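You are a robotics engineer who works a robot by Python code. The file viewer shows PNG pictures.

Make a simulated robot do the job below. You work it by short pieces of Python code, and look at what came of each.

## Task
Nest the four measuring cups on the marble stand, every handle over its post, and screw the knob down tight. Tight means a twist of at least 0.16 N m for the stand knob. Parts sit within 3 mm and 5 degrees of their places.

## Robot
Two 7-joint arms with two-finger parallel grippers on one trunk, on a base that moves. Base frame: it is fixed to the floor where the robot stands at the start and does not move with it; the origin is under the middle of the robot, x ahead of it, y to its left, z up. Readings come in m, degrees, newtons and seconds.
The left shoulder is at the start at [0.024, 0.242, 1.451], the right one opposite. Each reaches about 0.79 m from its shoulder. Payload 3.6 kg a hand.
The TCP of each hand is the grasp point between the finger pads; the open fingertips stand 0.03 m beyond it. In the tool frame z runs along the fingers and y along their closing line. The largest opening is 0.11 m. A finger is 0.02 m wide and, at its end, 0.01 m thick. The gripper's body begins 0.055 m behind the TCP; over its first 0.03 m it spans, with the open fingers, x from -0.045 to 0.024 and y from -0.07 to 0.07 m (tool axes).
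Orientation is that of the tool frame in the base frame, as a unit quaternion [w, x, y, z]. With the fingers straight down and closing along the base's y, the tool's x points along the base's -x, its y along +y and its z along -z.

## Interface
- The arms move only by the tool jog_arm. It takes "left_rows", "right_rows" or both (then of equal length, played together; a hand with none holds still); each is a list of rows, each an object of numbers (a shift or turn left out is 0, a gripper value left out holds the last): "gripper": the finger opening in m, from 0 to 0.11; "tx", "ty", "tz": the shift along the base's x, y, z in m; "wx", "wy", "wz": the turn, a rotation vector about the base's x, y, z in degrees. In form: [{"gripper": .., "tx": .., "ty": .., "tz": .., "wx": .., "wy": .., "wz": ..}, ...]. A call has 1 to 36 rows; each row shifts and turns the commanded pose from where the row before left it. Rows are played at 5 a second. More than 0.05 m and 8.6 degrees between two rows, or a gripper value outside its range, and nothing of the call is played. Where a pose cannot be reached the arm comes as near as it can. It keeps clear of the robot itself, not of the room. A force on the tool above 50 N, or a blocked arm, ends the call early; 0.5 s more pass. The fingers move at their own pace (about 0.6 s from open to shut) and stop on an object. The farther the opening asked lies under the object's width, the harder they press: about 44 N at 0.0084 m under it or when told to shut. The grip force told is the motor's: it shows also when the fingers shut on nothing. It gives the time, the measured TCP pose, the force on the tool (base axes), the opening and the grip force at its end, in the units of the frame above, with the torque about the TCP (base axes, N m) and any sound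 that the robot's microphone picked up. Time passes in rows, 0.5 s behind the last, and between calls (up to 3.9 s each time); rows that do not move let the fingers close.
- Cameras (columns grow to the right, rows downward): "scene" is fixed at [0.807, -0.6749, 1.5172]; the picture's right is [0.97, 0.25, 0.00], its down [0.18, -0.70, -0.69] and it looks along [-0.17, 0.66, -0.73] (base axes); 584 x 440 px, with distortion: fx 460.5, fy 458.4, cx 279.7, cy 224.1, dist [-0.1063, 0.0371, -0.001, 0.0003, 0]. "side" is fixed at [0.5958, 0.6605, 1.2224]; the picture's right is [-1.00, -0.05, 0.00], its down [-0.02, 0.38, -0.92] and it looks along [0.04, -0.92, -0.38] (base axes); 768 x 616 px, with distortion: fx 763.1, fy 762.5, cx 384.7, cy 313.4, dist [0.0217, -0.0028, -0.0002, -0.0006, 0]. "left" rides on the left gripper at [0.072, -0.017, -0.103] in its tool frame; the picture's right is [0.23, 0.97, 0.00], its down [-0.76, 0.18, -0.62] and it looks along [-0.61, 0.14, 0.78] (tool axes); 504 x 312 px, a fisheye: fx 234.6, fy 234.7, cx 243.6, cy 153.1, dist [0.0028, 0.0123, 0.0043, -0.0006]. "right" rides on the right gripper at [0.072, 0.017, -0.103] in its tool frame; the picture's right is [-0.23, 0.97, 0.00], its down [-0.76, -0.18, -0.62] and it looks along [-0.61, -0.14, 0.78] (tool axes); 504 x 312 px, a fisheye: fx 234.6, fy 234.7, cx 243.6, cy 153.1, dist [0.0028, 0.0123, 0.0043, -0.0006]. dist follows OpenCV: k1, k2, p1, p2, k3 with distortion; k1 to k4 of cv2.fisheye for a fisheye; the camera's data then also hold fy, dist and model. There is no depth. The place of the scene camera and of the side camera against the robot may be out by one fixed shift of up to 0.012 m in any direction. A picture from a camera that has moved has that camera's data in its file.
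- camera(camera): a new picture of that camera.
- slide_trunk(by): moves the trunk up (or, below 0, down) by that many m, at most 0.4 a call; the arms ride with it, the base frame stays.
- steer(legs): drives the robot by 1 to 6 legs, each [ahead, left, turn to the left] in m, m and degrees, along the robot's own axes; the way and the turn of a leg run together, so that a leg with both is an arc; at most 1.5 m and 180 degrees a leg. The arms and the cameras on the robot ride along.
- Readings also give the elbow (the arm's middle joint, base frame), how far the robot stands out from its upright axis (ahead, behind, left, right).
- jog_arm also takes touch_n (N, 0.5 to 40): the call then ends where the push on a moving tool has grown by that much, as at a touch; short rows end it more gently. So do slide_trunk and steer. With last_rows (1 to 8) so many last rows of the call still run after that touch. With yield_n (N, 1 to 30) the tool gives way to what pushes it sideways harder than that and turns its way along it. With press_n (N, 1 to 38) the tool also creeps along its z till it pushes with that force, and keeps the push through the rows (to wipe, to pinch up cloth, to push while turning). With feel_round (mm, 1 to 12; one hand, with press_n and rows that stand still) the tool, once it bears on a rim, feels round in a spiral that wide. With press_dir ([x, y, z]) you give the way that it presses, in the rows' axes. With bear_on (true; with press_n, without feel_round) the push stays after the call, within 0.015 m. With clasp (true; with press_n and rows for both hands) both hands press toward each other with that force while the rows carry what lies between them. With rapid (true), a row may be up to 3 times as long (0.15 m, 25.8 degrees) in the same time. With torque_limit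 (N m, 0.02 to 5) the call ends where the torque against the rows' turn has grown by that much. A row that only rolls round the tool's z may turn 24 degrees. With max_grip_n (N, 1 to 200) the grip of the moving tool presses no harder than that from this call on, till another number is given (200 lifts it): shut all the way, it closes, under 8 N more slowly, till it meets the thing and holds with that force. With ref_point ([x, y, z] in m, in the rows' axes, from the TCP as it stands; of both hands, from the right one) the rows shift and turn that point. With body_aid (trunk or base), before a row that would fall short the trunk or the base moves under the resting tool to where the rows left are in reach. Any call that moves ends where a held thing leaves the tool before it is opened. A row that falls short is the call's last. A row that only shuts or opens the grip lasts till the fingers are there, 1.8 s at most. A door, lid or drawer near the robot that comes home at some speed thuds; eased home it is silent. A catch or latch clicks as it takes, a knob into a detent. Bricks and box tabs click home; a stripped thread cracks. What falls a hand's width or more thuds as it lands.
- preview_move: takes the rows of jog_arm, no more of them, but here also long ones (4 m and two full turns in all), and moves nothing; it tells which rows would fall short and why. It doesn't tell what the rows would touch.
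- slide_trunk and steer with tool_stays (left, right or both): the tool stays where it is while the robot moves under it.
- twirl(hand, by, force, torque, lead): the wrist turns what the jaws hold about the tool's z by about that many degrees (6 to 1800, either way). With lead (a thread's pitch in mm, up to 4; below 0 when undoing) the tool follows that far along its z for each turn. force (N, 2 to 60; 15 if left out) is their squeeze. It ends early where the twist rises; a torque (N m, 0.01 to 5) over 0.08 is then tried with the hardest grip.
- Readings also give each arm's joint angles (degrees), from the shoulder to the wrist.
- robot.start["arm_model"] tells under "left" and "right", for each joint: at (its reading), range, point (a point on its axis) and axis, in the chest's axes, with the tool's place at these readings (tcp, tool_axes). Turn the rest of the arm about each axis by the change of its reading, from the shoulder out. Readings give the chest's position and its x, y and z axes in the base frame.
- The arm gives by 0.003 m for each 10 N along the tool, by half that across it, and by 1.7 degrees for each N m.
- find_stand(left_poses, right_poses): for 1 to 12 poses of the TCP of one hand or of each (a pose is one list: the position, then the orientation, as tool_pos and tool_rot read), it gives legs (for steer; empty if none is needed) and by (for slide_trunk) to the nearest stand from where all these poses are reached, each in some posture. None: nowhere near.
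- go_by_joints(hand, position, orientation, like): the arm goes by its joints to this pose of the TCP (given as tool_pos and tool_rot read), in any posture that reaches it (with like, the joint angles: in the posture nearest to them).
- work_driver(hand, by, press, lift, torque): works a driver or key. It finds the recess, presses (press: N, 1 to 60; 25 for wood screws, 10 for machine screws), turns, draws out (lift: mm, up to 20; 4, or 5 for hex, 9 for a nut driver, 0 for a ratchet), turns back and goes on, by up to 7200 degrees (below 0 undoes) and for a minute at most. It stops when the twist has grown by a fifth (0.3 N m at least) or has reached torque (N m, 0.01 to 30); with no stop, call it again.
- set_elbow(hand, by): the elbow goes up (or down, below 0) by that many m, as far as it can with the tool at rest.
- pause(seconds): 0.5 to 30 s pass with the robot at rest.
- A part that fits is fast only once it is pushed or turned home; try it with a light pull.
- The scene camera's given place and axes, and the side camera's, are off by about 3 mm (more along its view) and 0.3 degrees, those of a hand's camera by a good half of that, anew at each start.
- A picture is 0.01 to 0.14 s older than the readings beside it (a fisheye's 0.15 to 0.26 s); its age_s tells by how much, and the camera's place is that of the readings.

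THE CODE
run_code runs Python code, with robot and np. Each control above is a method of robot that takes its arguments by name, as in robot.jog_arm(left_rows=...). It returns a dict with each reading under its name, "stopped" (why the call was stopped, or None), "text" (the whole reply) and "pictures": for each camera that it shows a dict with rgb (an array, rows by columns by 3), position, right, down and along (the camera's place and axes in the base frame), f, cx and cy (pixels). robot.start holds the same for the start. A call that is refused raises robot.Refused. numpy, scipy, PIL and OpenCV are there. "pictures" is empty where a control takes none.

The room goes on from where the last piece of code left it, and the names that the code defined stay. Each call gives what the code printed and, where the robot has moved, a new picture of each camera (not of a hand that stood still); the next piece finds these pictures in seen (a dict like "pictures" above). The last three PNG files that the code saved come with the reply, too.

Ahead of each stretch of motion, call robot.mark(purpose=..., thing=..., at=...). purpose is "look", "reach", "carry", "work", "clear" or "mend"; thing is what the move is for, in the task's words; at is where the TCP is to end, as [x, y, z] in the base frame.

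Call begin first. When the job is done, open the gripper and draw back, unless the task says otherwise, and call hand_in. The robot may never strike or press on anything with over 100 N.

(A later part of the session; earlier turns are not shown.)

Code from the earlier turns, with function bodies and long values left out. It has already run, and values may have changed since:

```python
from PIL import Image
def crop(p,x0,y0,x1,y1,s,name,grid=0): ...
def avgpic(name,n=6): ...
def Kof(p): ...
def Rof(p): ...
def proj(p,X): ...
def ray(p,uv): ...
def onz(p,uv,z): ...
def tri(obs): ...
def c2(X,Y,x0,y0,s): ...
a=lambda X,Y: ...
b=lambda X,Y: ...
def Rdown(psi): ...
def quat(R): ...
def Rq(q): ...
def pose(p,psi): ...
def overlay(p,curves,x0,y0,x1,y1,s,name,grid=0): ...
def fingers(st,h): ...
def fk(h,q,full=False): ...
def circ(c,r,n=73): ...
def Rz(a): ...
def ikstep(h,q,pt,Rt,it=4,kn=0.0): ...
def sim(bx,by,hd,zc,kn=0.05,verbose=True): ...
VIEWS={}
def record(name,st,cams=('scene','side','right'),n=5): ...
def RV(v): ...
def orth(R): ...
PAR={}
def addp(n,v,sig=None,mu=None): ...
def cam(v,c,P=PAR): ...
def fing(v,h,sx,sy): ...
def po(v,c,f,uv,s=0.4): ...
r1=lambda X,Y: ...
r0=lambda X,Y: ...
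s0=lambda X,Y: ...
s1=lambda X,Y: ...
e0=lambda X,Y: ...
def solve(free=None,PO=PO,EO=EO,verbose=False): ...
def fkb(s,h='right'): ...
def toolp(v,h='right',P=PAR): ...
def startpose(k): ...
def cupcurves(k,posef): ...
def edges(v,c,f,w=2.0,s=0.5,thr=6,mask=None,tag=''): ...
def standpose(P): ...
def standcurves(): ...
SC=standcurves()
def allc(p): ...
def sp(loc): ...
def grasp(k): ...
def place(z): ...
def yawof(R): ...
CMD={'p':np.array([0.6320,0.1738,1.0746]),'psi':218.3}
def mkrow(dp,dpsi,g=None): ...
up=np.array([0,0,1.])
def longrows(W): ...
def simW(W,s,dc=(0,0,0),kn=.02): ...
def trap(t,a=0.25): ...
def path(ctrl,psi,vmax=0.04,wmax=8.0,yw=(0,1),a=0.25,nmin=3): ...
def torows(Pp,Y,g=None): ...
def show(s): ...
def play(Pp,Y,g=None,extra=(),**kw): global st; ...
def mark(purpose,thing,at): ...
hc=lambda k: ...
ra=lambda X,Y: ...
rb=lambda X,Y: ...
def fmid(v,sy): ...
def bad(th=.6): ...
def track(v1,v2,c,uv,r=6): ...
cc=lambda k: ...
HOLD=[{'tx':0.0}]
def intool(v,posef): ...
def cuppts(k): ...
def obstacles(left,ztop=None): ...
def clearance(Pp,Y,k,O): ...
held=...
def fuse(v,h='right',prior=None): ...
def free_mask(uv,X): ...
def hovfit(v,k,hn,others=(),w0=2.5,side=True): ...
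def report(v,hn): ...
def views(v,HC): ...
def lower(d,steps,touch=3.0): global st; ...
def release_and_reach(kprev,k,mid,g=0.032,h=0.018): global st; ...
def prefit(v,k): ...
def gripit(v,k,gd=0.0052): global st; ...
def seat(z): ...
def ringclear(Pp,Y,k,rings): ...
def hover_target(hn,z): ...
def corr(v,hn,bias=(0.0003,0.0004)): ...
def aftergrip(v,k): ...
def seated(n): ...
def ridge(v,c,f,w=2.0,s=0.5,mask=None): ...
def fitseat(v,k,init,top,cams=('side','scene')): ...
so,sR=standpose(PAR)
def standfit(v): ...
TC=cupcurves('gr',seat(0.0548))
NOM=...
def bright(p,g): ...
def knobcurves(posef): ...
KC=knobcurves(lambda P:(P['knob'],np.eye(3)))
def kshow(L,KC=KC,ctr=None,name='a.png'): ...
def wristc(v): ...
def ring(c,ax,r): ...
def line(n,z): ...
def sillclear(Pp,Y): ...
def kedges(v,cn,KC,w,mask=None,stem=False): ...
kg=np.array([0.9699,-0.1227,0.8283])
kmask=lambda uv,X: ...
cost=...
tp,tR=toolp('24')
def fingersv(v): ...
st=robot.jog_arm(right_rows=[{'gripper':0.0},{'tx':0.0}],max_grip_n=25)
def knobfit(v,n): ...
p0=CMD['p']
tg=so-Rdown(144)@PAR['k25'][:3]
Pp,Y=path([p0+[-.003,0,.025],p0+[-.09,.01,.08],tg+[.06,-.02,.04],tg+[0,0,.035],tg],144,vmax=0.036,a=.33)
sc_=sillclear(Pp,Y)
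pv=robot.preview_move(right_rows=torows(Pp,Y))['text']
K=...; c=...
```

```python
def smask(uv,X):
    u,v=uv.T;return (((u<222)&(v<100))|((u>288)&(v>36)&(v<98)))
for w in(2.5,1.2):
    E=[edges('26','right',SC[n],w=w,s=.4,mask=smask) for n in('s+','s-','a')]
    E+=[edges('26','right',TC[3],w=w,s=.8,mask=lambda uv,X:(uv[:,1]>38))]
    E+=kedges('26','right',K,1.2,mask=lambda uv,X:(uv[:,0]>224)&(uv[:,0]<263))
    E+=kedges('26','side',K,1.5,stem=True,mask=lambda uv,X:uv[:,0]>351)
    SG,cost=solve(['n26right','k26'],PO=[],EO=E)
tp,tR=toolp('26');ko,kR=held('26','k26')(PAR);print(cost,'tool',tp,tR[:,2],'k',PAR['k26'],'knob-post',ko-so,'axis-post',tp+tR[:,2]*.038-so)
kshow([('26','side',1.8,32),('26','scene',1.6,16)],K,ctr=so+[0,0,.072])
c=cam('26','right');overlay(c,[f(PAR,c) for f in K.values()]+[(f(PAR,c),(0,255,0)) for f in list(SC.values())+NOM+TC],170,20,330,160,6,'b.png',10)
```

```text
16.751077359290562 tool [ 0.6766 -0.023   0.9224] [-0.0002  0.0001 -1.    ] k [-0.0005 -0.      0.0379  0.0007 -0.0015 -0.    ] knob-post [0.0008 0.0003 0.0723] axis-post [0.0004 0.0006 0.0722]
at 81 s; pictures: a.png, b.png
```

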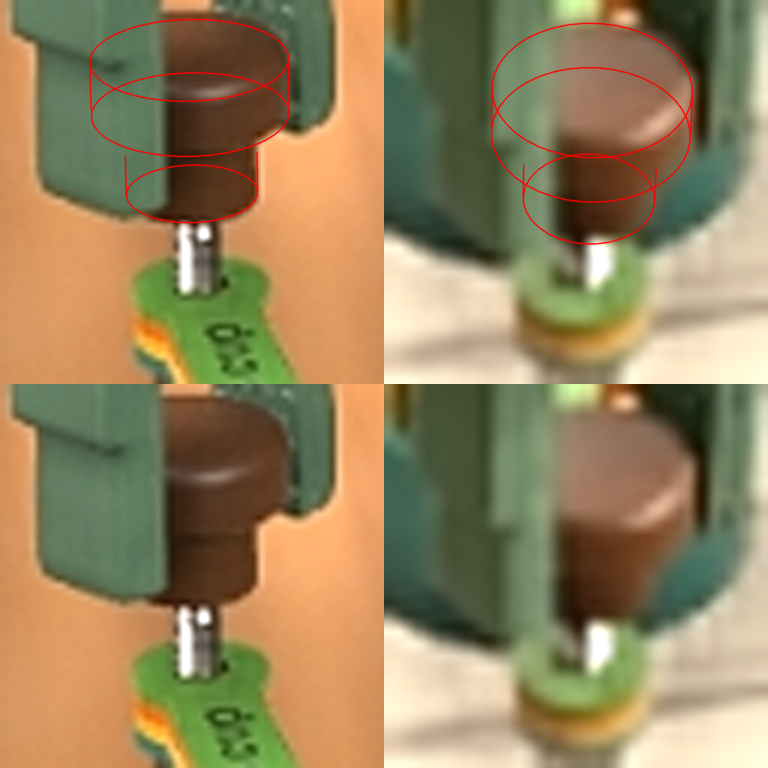

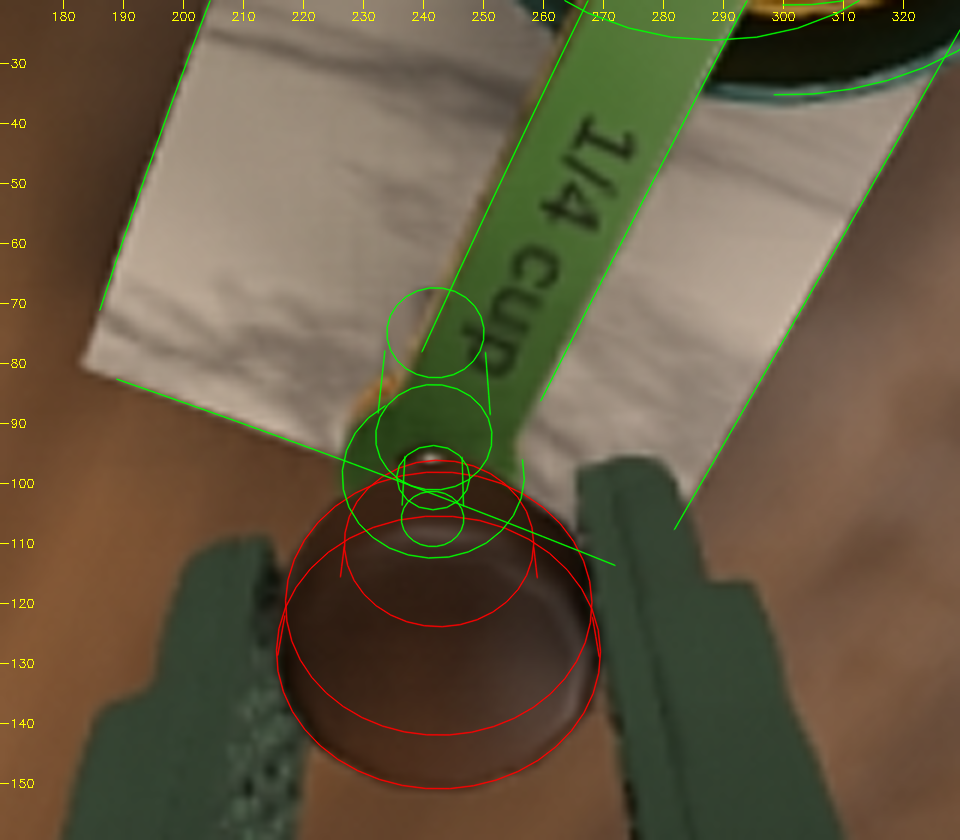

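```python
CMD['p']=tp.copy();z_read0=st['right_tool_pos'][2]
mark('carry','stand knob',[so[0],so[1],0.913])
lower([-0.0009,-0.0003,-0.014],[1.5,2,1.5,1.2,1,1,1,1,1,1,1,.8],touch=3.0)
def look(v,z=None):
    V=record(v,st);pr=np.r_[so[:2],st['right_tool_pos'][2] if z is None else z];fuse(v,prior=pr)
    c=cam(v,'right')
    def m(uv,X):
        u,w=uv.T;ok=~(((u>180)&(u<320)&(w>88))|(w>195-(u-100)*0.16))
        # leave out what the cups and handles hide
        d=X-c['position'];t=(0.86-c['position'][2])/d[:,2];Q=(c['position']+d*t[:,None]-so)@sR;L=(X-so)@sR
        ok&=(np.hypot(Q[:,0]+.098,Q[:,1])>.047)&~((Q[:,0]<.016)&(Q[:,0]>-.07)&(abs(Q[:,1])<.016))&(L[:,0]>-.075)
        return ok
    for w in(2.5,1.2):
        E=[edges(v,'right',SC[n],w=w,s=.4,mask=m) for n in('s+','s-','a')];SG,cost=solve(['n'+v+'right'],PO=[],EO=E)
    addp('k'+v,PAR['k26'],[.002,.001,.001,.003,.003,.001]);K=knobfit(v,'k'+v)
    tp,tR=toolp(v);ko,kR=held(v,'k'+v)(PAR);print('n',sum(len(e[3]) for e in E),round(cost,1),'tool',tp,'knob-post',ko-so)
    kshow([(v,'side',1.8,32),(v,'scene',1.6,16)],K,ctr=so+[0,0,.068])
    c=cam(v,'right');overlay(c,[f(PAR,c) for f in K.values()]+[(f(PAR,c),(0,255,0)) for f in list(SC.values())[:4]+NOM+TC[3:]],150,0,350,170,4,'b.png',10)
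look('27')
```

```text
stopped stopped in row 10 (right hand): the force on the tool changed by as much as was asked; the commanded pose now lies on the row's line, as far along as the tool got t 83.8 pos [0.678, -0.0233, 0.91] cmd [ 0.6757 -0.0233  0.9084] yaw 143.78 144.0 z [ 0.  0. -1.]
 F [-0.1, -3.6, -0.9] T [-0.03, -0.04, 0.02] open 0.0323 26.2 q [72.9, 86.4, -91.0, 137.9, -136.4, 88.7, -77.4] el [0.66, -0.2974, 1.186] chest [0.2705, 0.0947, 1.2116]
{"right joints allow a turn about the tool's z of": [250.0, -90.0], 'stopped in row 10 (right hand)': "the force on the tool changed by as much as was asked; the commanded pose now lies on the row's line, as far along as the tool got"}
knob in hand 5.179690048916619 [ 0.0006  0.0002  0.0362  0.0007 -0.0019 -0.    ]
n 11 2.6 tool [ 0.6761 -0.0237  0.9116] knob-post [-0.0005  0.0003  0.0631]
at 84 s; pictures: scene, right, side, a.png, b.png
```

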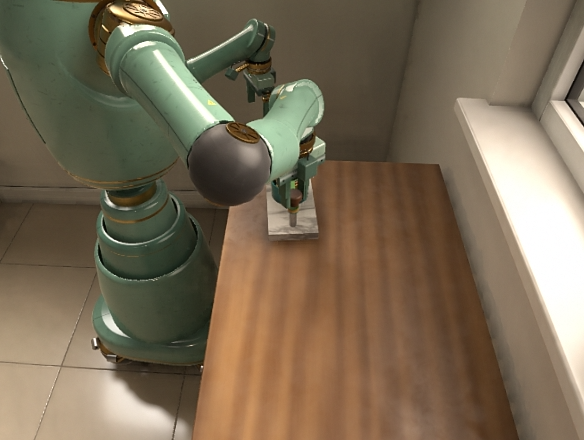

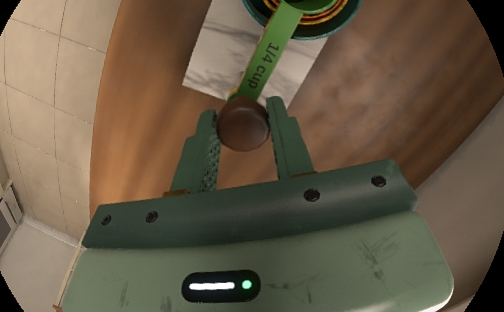

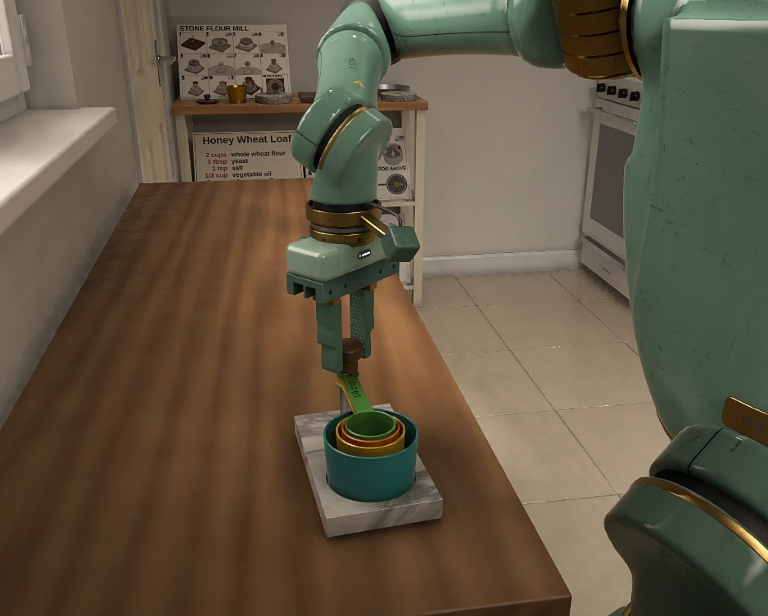

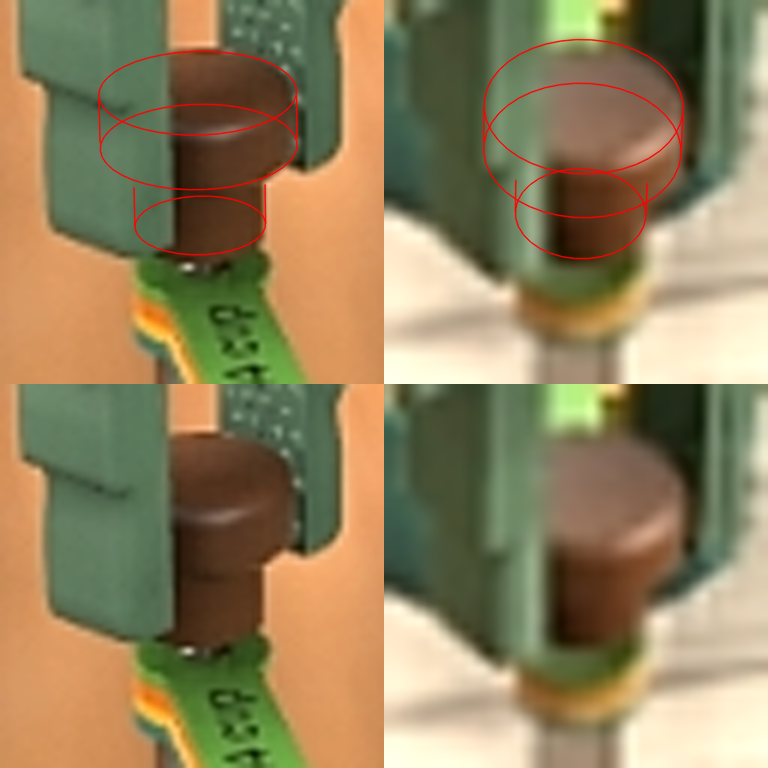

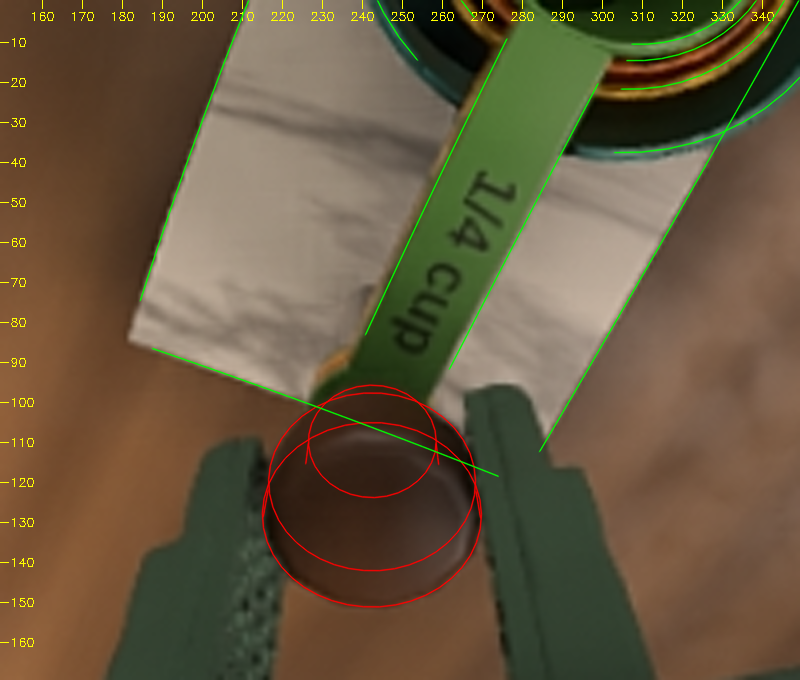

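```python
rows=[{'ty':-0.0004,'wz':-8.0}]+[{'wz':-20.0}]*10+[{'wz':-8.0}]
print(robot.preview_move(right_rows=rows)['text'])
mark('work','stand knob',[so[0],so[1],0.909])
st=robot.jog_arm(right_rows=rows,press_n=4,torque_limit=0.12);CMD['psi']-=216;show(st)
look('28')
```

```text
every row is in reach
stopped None t 86.6 pos [0.6771, -0.0231, 0.9103] cmd [ 0.6757 -0.0233  0.9084] yaw -71.93 -72.0 z [ 0.0065 -0.0047 -1.    ]
 F [2.9, -3.6, 4.0] T [-0.13, 0.01, 0.02] open 0.0323 26.2 q [58.0, 86.1, -75.9, 138.0, -137.7, 90.2, 137.8] el [0.6645, -0.2979, 1.1834] chest [0.2705, 0.0947, 1.2116]
{"right joints allow a turn about the tool's z of": [30.0, -310.0]}
knob in hand 9.590817919594338 [ 0.0013  0.0004  0.0352  0.0007 -0.0022 -0.    ]
n 13 16.5 tool [ 0.6762 -0.0236  0.9108] knob-post [ 0.0002 -0.0016  0.0634]
at 87 s; pictures: scene, right, side, a.png, b.png
```

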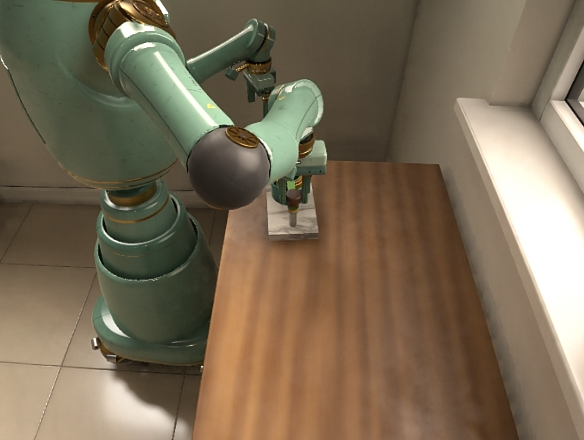

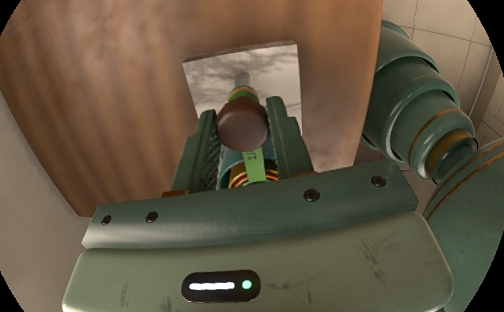

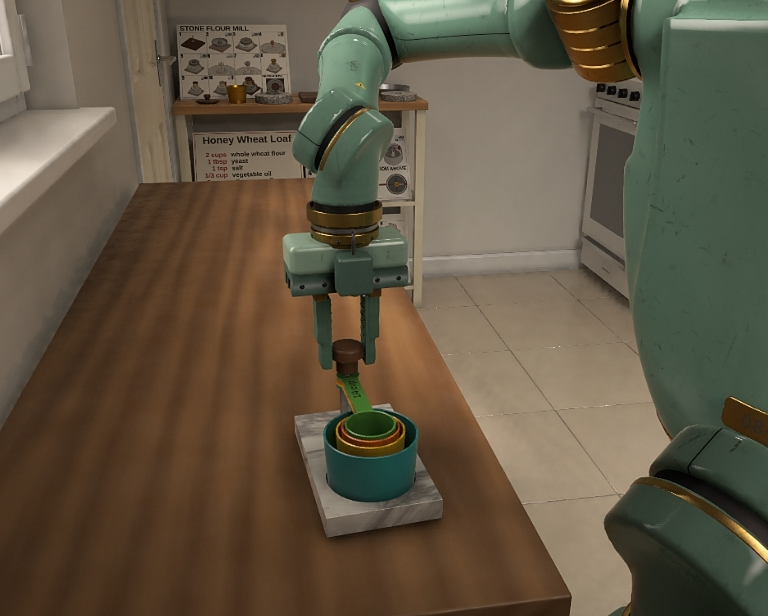

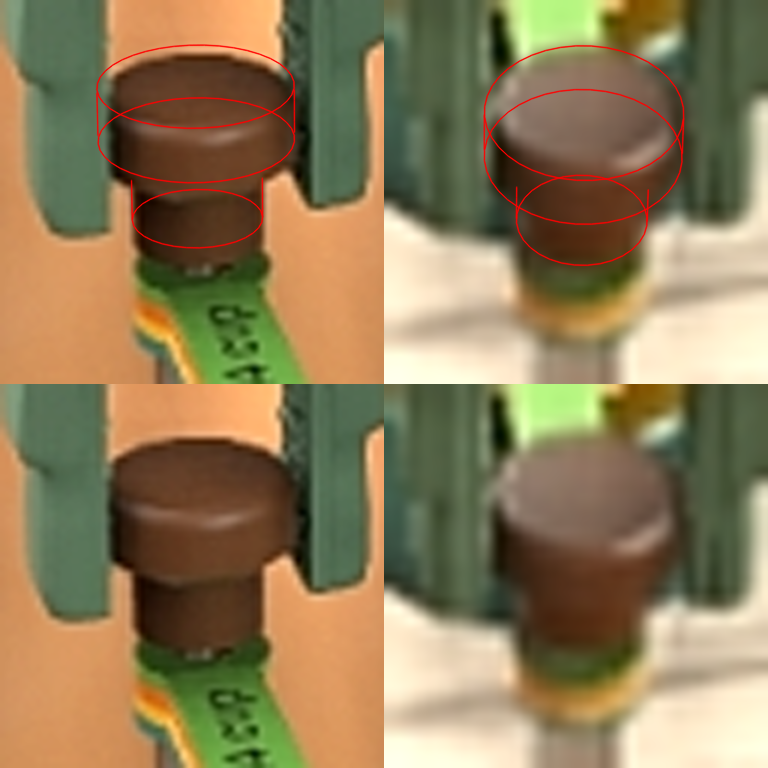

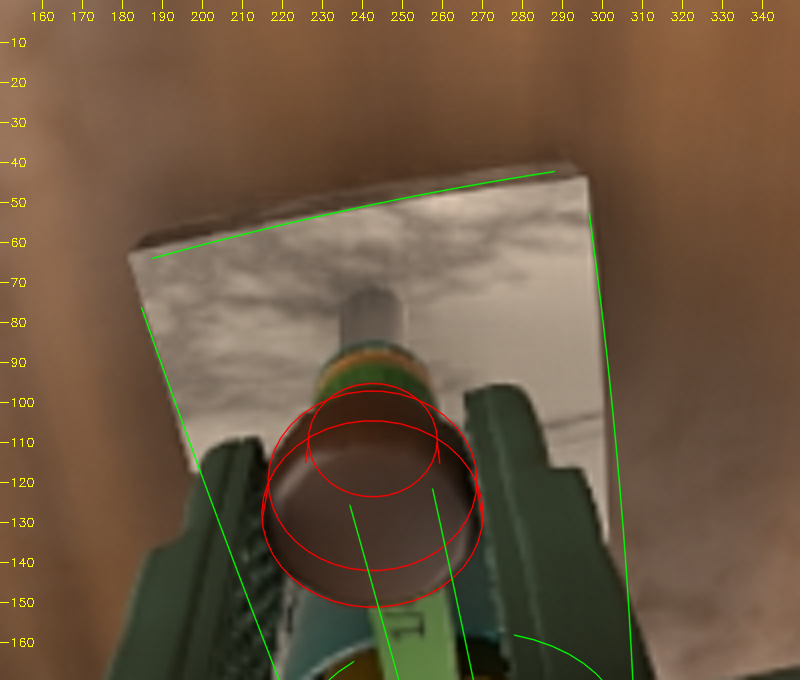

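```python
def knobz(v,z0,mask=None,show_=False):
    addp('kz',[z0],.003);Kz=knobcurves(lambda P:(so+[0,0,P['kz'][0]],np.eye(3)))
    m0=(lambda uv,X:np.ones(len(uv),bool)) if mask is None else mask
    out=[]
    for kind,sel in(('b',lambda n:n>.5),('t',lambda n:n<-.6)):
        PAR['kz']=np.array([z0])
        for w in(2,1):
            E=[edges(v,'side',Kz[kind],w=w,thr=2,mask=lambda uv,X:sel(Kz[kind].near)&m0(uv,X))]
            if len(E[0][3]):solve(['kz'],PO=[],EO=E)
        out.append((kind,round(PAR['kz'][0],5),len(E[0][3])))
    print(v,out);return Kz
mk=lambda uv,X:(uv[:,0]>343)&(uv[:,0]<356)
knobz('26',.0723,mk);knobz('27',.0615,mk);Kz=knobz('28',.0605,mk)
Image.fromarray(np.hstack([crop(bright(VIEWS[v]['side'],1.8),322,332,372,392,12,'a.png',5) for v in('27','28')])).save('a.png')
```

```text
26 [('b', np.float64(0.07162), 7), ('t', np.float64(0.07354), 5)]
27 [('b', np.float64(0.06122), 7), ('t', np.float64(0.06332), 5)]
28 [('b', np.float64(0.0608), 5), ('t', np.float64(0.06253), 5)]
at 87 s; pictures: a.png
```

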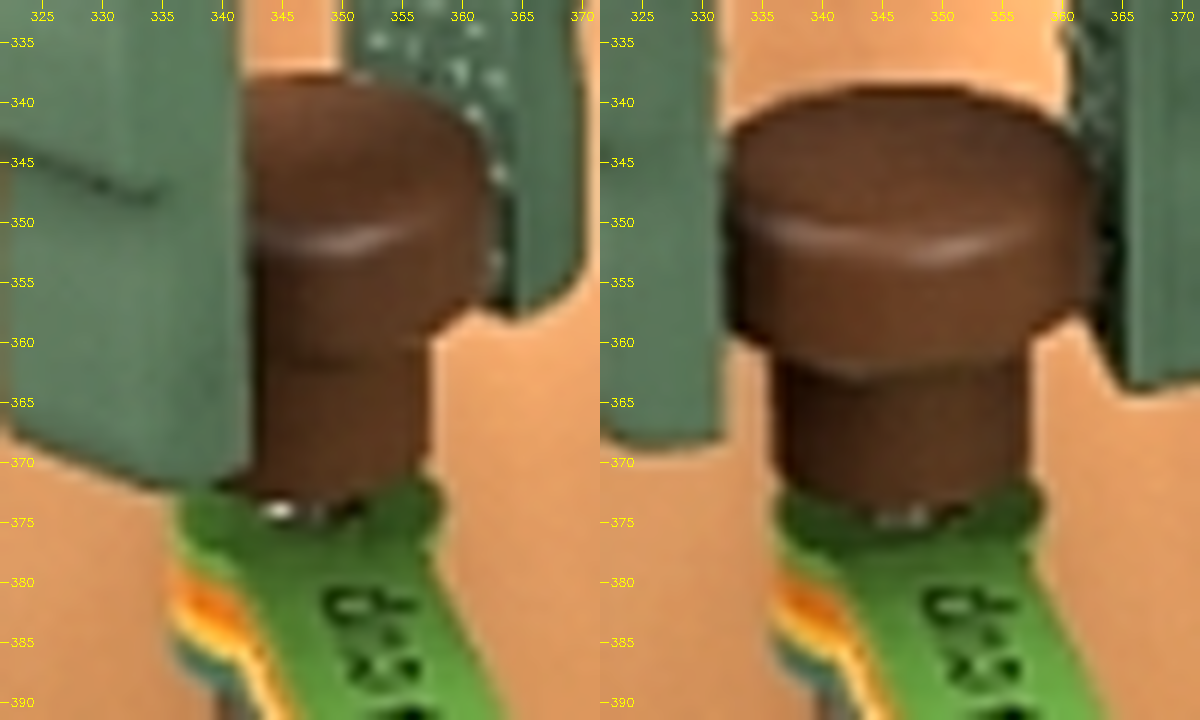

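```python
mark('work','stand knob',[so[0],so[1],0.9075])
st=robot.twirl(hand='right',by=720,force=15,torque=0.22,lead=1.25);print(st['text'])
V=record('29',st);knobz('29',.0583,mk)
c=cam('29','side');overlay(bright(c,1.3),[f(PAR,c) for f in NOM],300,320,440,510,6,'b.png',10)
```

```text
clock: 117.9
left_tool_pos: [0.4779, 0.3983, 0.8228]
left_tool_rot: [-0.008, -0.328, 0.945, -0.001]
left_ft_force: [0.2, 0.6, 0.1]
left_mean force: [0.04, 0.0, 0.19]
left_wrist_torque: [-0.02, 0.03, -0.02]
left_opening: 0.1102
left_finger_force: 0.1
left_joint angles: [16.6, -7.0, -18.8, 105.8, 70.0, -163.5, 91.9]
left_elbow: [0.2267, 0.3056, 0.9088]
right_tool_pos: [0.6767, -0.0234, 0.9075]
right_tool_rot: [-0.008, 0.809, -0.588, -0.001]
right_ft_force: [0.1, 0.0, -0.1]
right_mean force: [0.35, 0.14, -0.03]
right_wrist_torque: [-0.01, -0.01, 0.05]
right_opening: 0.0504
right_finger_force: 0.0
right_joint angles: [25.0, 85.5, -42.8, 138.2, -139.4, 90.9, 136.5]
right_elbow: [0.6559, -0.3035, 1.1763]
trunk travel left (down, up): [-0.325, 0.438]
robot x, y, heading: [0.233, 0.0651, 38.1]
stands out: [0.446, 0.326, 0.301, 0.619]
chest position: [0.2706, 0.0951, 1.2116]
chest axes: [[0.7791, 0.614, -0.1263], [-0.6189, 0.7854, 0.0002], [0.0994, 0.078, 0.992]]
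fingers rolled: 720.0
strokes: 5
29 [('b', np.float64(0.05687), 7), ('t', np.float64(0.06036), 5)]
at 118 s; pictures: scene, right, side, b.png
```

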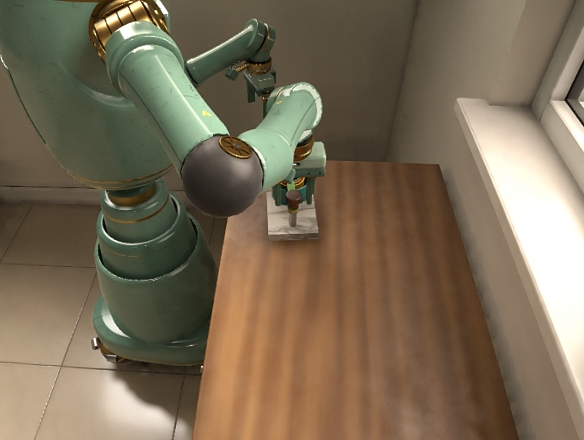

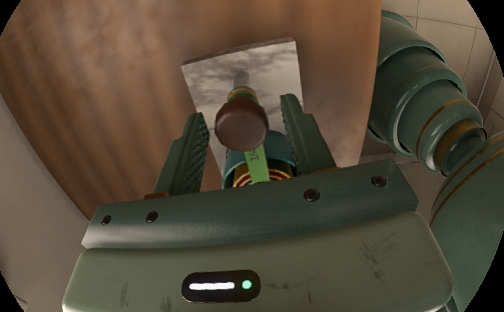

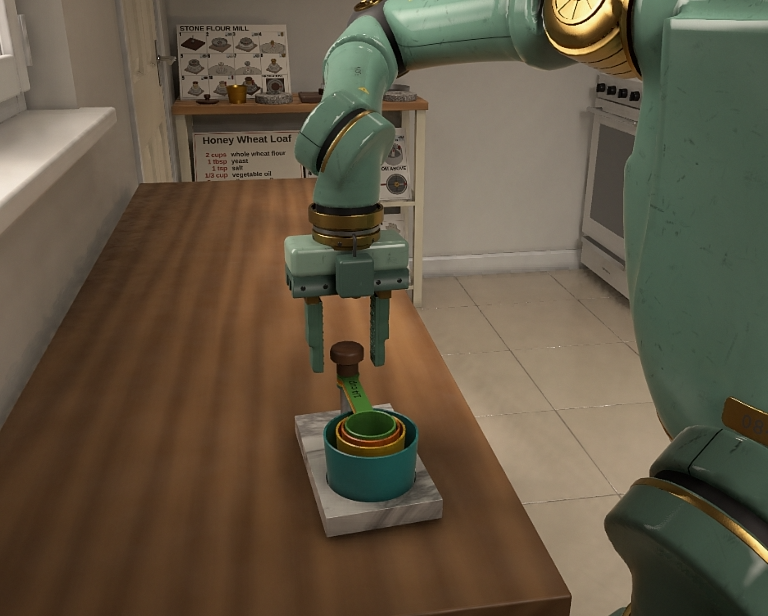

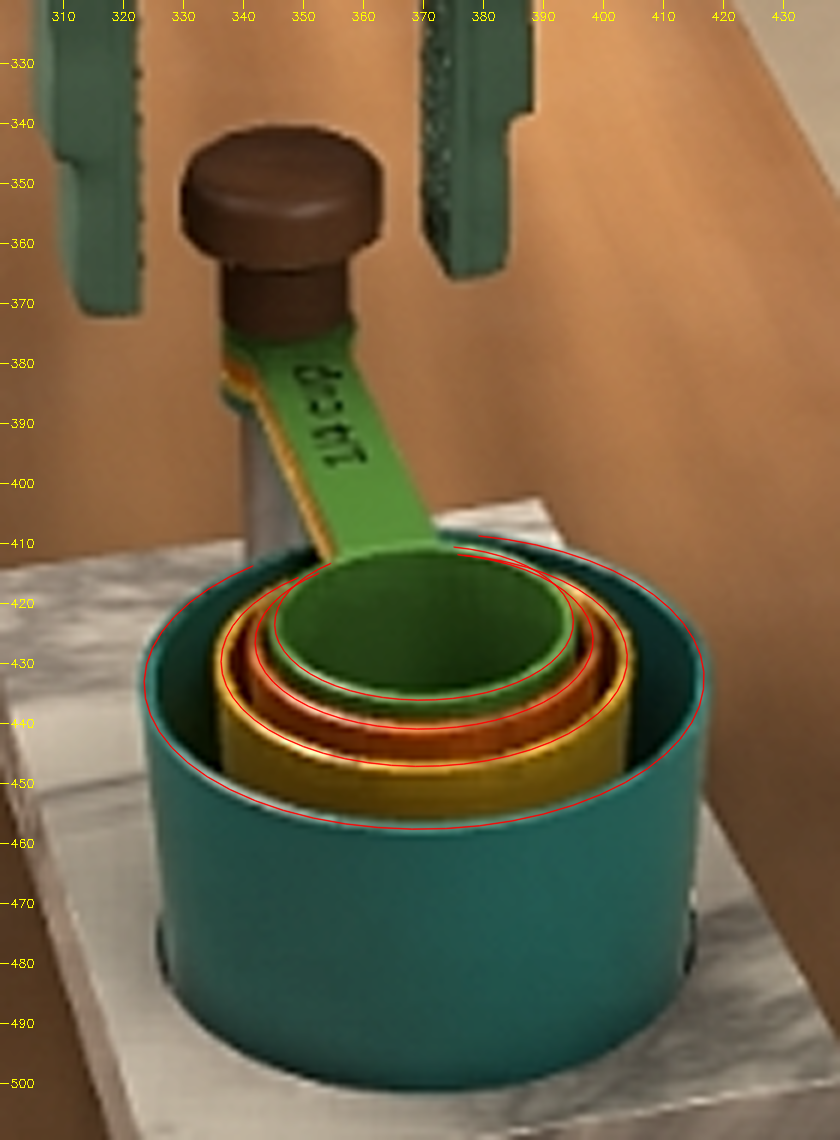

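```python
mark('work','stand knob',[so[0],so[1],0.9045])
st=robot.twirl(hand='right',by=1440,force=15,torque=0.22,lead=1.25);print('\n'.join(l for l in st['text'].split('\n') if not l.startswith('left')))
V=record('30',st);knobz('30',.0565,mk)
c=cam('30','side');overlay(bright(c,1.3),[f(PAR,c) for f in NOM+list(SC.values())[:4]],285,320,450,545,5,'b.png',10)
```

```text
clock: 154.0
right_tool_pos: [0.6775, -0.0221, 0.9057]
right_tool_rot: [-0.007, 0.953, 0.303, 0.002]
right_ft_force: [-0.2, -0.3, -0.5]
right_mean force: [-0.47, -0.15, 0.32]
right_wrist_torque: [0.01, -0.04, 0.0]
right_opening: 0.0501
right_finger_force: 0.1
right_joint angles: [21.4, 85.2, -39.2, 137.9, -139.3, 91.2, 28.5]
right_elbow: [0.653, -0.3079, 1.1725]
trunk travel left (down, up): [-0.325, 0.438]
robot x, y, heading: [0.233, 0.0651, 38.1]
stands out: [0.446, 0.326, 0.301, 0.62]
chest position: [0.2704, 0.0951, 1.2116]
chest axes: [[0.7791, 0.6141, -0.1261], [-0.619, 0.7854, 0.0001], [0.0991, 0.078, 0.992]]
fingers rolled: 489.0
strokes: 6
stopped: the twist at the wrist rose to the torque asked for
30 [('b', np.float64(0.05691), 6), ('t', np.float64(0.05822), 2)]
at 154 s; pictures: scene, right, side, b.png
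```

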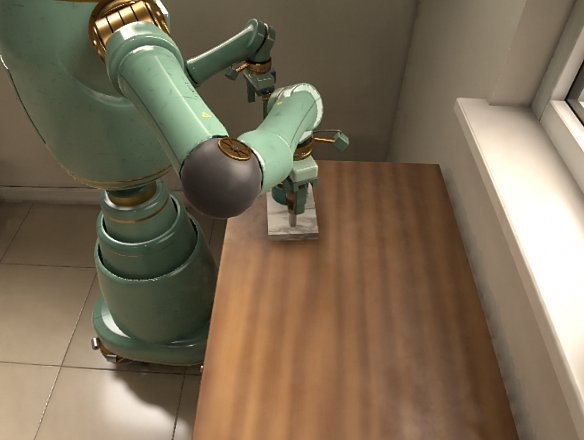

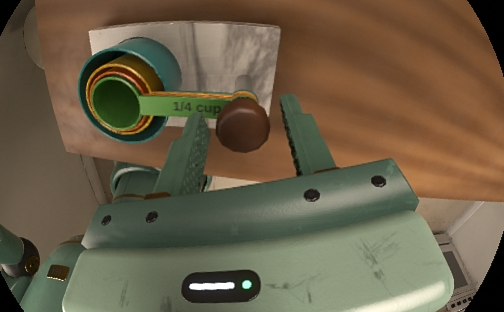

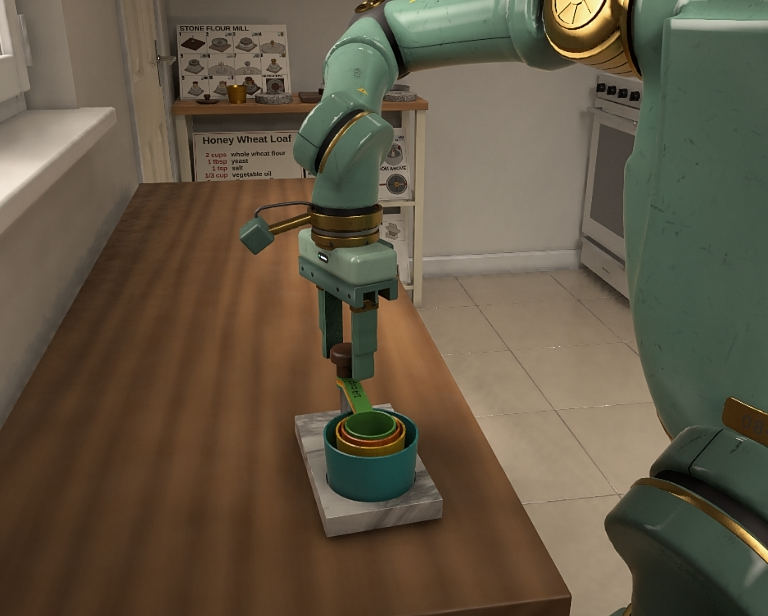

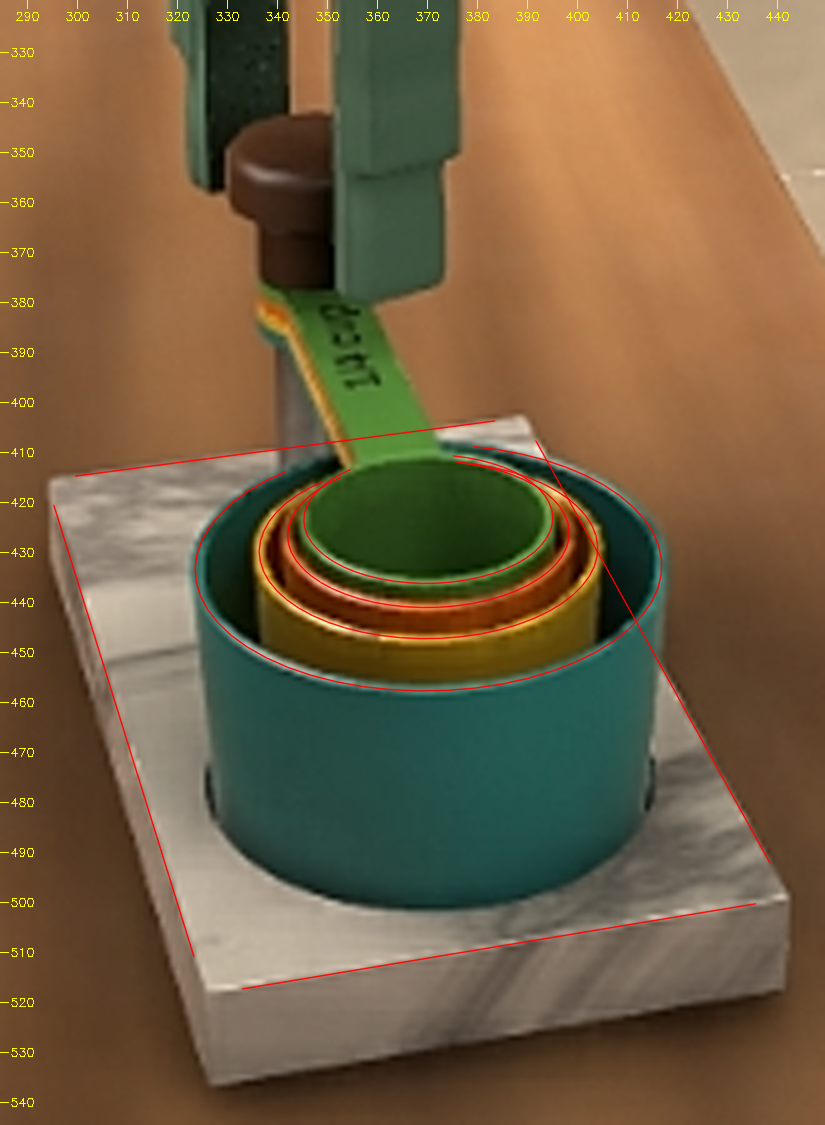

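```python
Image.fromarray(np.hstack([crop(bright(VIEWS[v]['side'],1.7),326,336,366,396,10,'a.png',5) for v in('23','28','29','30')])).save('a.png')
crop(bright(VIEWS['30']['right'],1.4),60,20,300,170,5,'b.png',10)
fitseat('23','gr',[0,0,.055,0],True,cams=('side',))
mk2=lambda uv,X:(uv[:,0]>338)&(uv[:,0]<349)
knobz('28',.0612,mk2);knobz('29',.059,mk2);knobz('30',.0573,mk2)
```

```text
gr cost 19.3 hole [-0.0003  0.0001  0.055 ] yaw -0.22 bowl y 0.0005 r [0.022]
28 [('b', np.float64(0.06069), 6), ('t', np.float64(0.0625), 4)]
29 [('b', np.float64(0.05806), 4), ('t', np.float64(0.06024), 4)]
30 [('b', np.float64(0.05637), 5), ('t', np.float64(0.05851), 4)]
at 154 s; pictures: a.png, b.png
```

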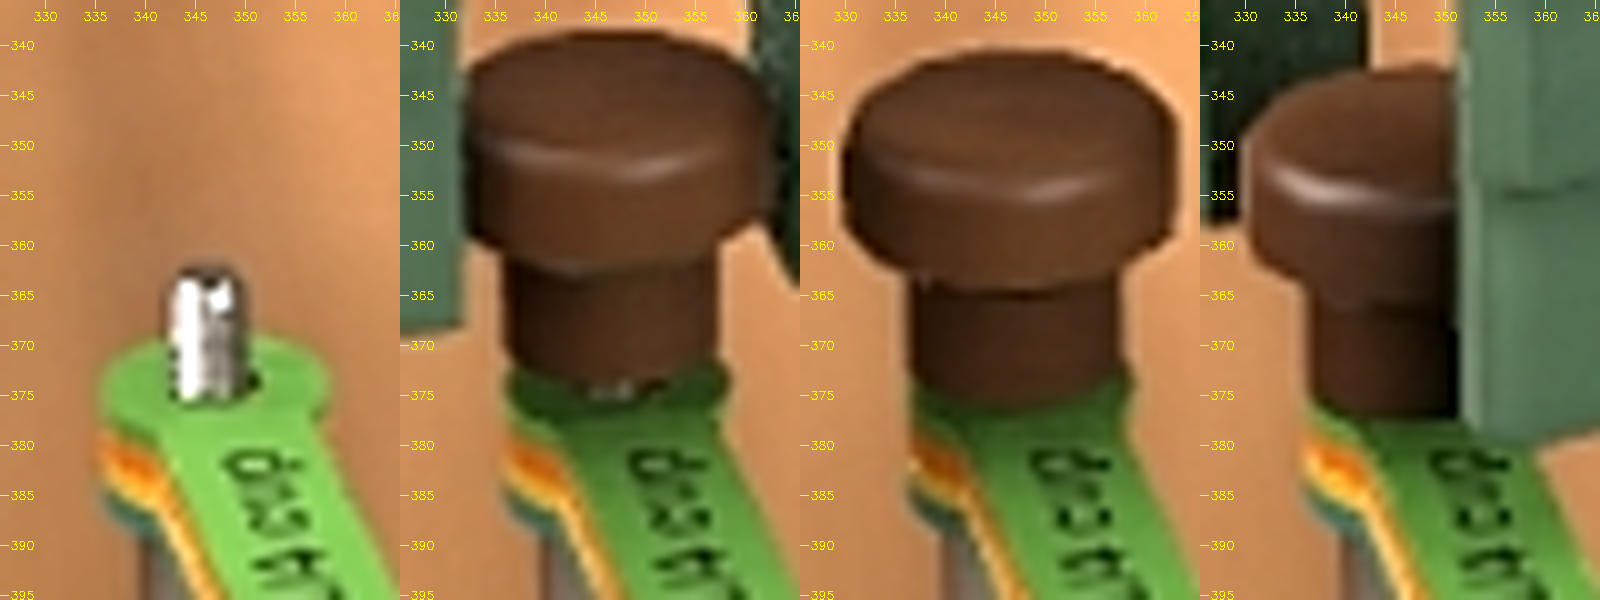

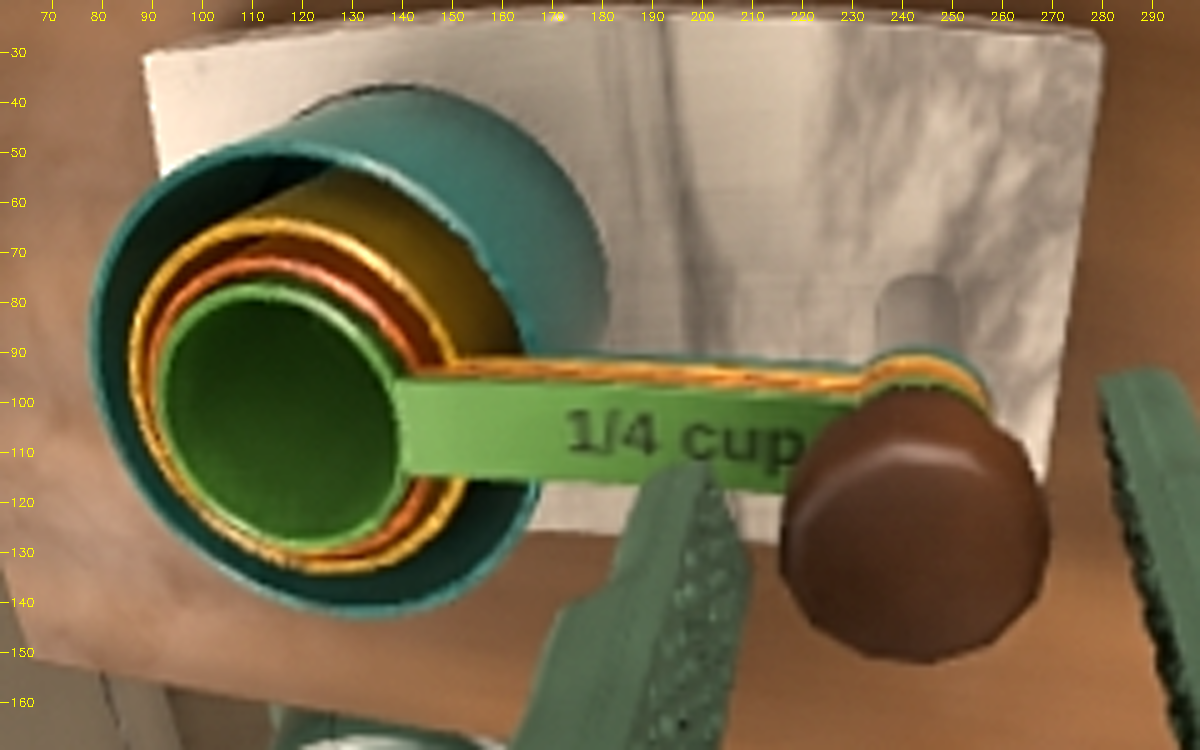

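```python
L=[circ(so+[0,0,.0564],.0037),(circ(so+[0,0,.066],.0037),(0,255,0))]
c1=overlay(cam('0','side'),L,334,356,359,391,20,'a.png');c2_=overlay(cam('5','right'),L,20,122,55,157,20,'a.png')
Image.fromarray(np.hstack([c1,c2_])).save('a.png')
```

```text
at 154 s; pictures: a.png
```

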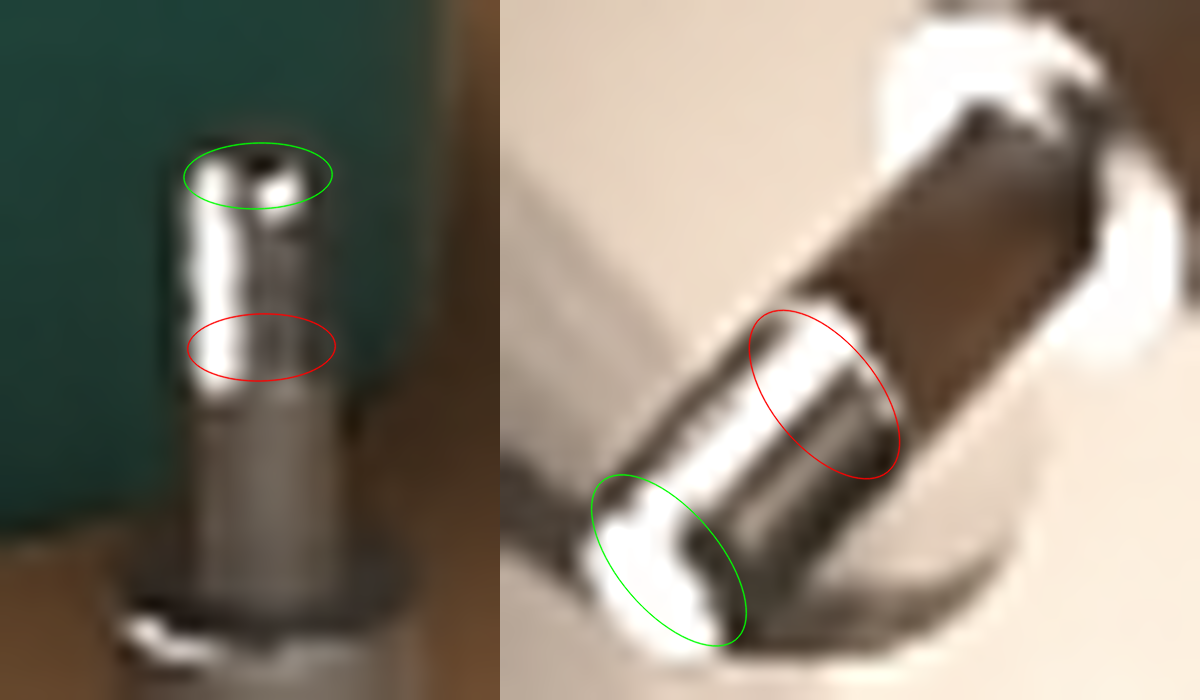

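```python
CMD['p']=np.array([0.6762,-0.0235,0.9058]);CMD['psi']=yawof(Rq(st['right_tool_rot']));p0=CMD['p']
tg=np.array([0.71,-0.13,1.02])
Pp,Y=path([p0+.04*up,p0+.085*up,tg],CMD['psi'],vmax=0.03,a=.35);print((Pp-p0)[:6])
pv=robot.preview_move(right_rows=torows(Pp,Y,0.06))['text'];print(pv)
if pv.startswith('every'):
    mark('clear','stand knob',tg);play(Pp,Y,0.06)
    V=record('31',st)
    for k,z in(('teal',.0458),('yel',.0488),('or',.0518),('gr',.055)):fitseat('31',k,[0,0,z,0],k=='gr',cams=('side',))
    knobz('31',.0573,mk2)
    c=cam('31','side');overlay(c,[f(PAR,c) for f in NOM+list(SC.values())[:4]],285,320,450,545,5,'b.png',10)
```

```text
[[ 0.      0.      0.    ]
 [ 0.     -0.      0.0039]
 [ 0.0001 -0.0002  0.0156]
 [ 0.0008 -0.0025  0.0349]
 [ 0.0038 -0.012   0.0591]
 [ 0.0094 -0.0296  0.0789]]
every row is in reach
stopped None t 156.3 pos [0.7087, -0.1298, 1.0209] cmd [ 0.71 -0.13  1.02] yaw 35.27 35.27 z [ 0.0009  0.0171 -0.9999]
 F [0.1, 0.1, 0.6] T [0.0, -0.02, 0.03] open 0.0599 0.0 q [39.0, 123.1, -50.9, 136.4, -98.5, 70.5, 4.4] el [0.5568, -0.3384, 1.3479] chest [0.2703, 0.0951, 1.2116]
{"right joints allow a turn about the tool's z of": [170.0, -170.0]}
teal cost 2.6 hole [0.     0.     0.0458] yaw 0.06 bowl y -0.0001 r [0.0416]
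yel cost 3.2 hole [-0.0001 -0.      0.0487] yaw -0.09 bowl y 0.0001 r [0.0301]
or cost 4.4 hole [ 0.0002 -0.      0.052 ] yaw 0.01 bowl y -0.0 r [0.0254]
gr cost 24.8 hole [-0.0003 -0.0004  0.0551] yaw -0.49 bowl y 0.0004 r [0.022]
31 [('b', np.float64(0.05619), 6), ('t', np.float64(0.05857), 4)]
at 156 s; pictures: scene, right, side, b.png
```

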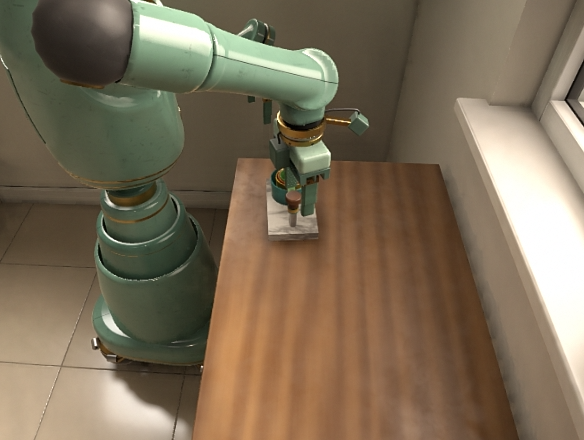

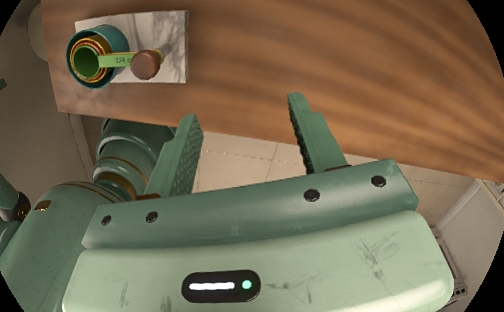

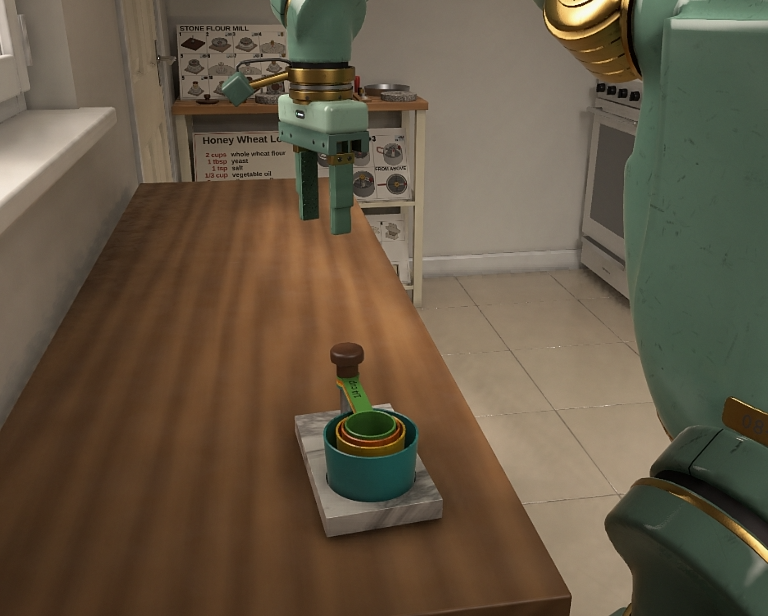

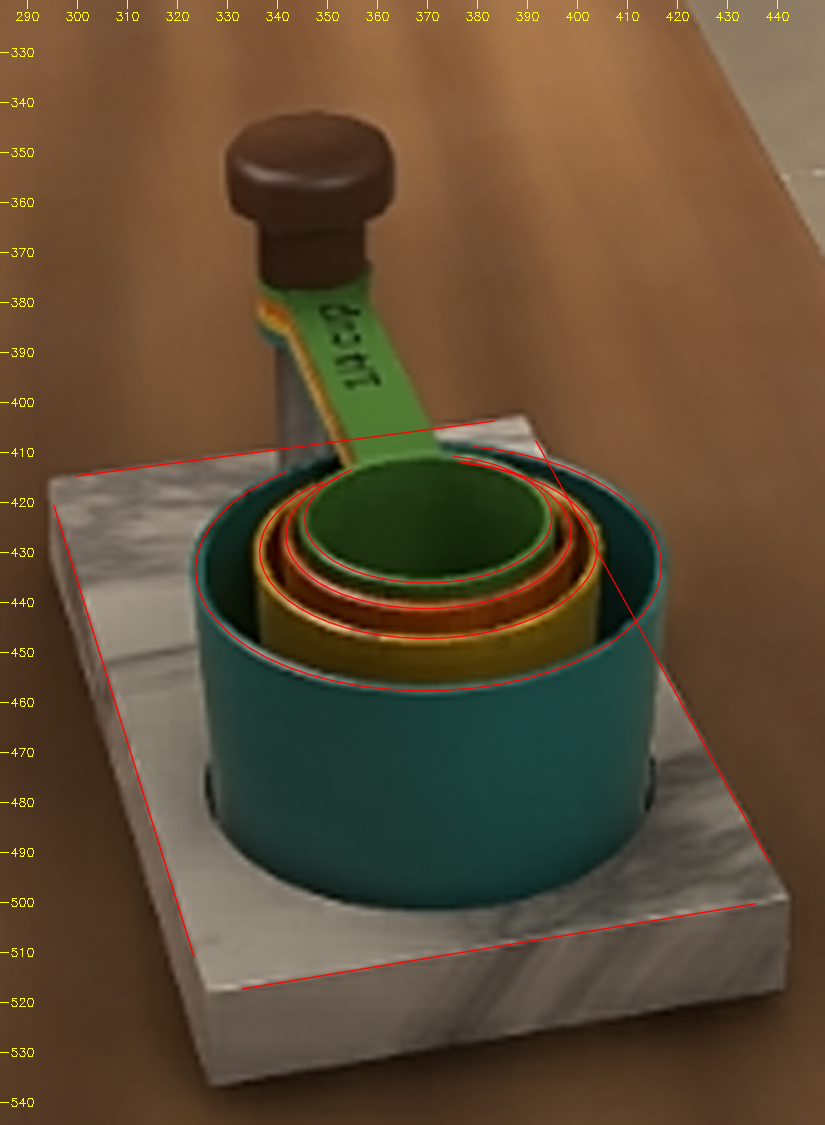

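Request:
hand_in()

```text
Handed in.
```

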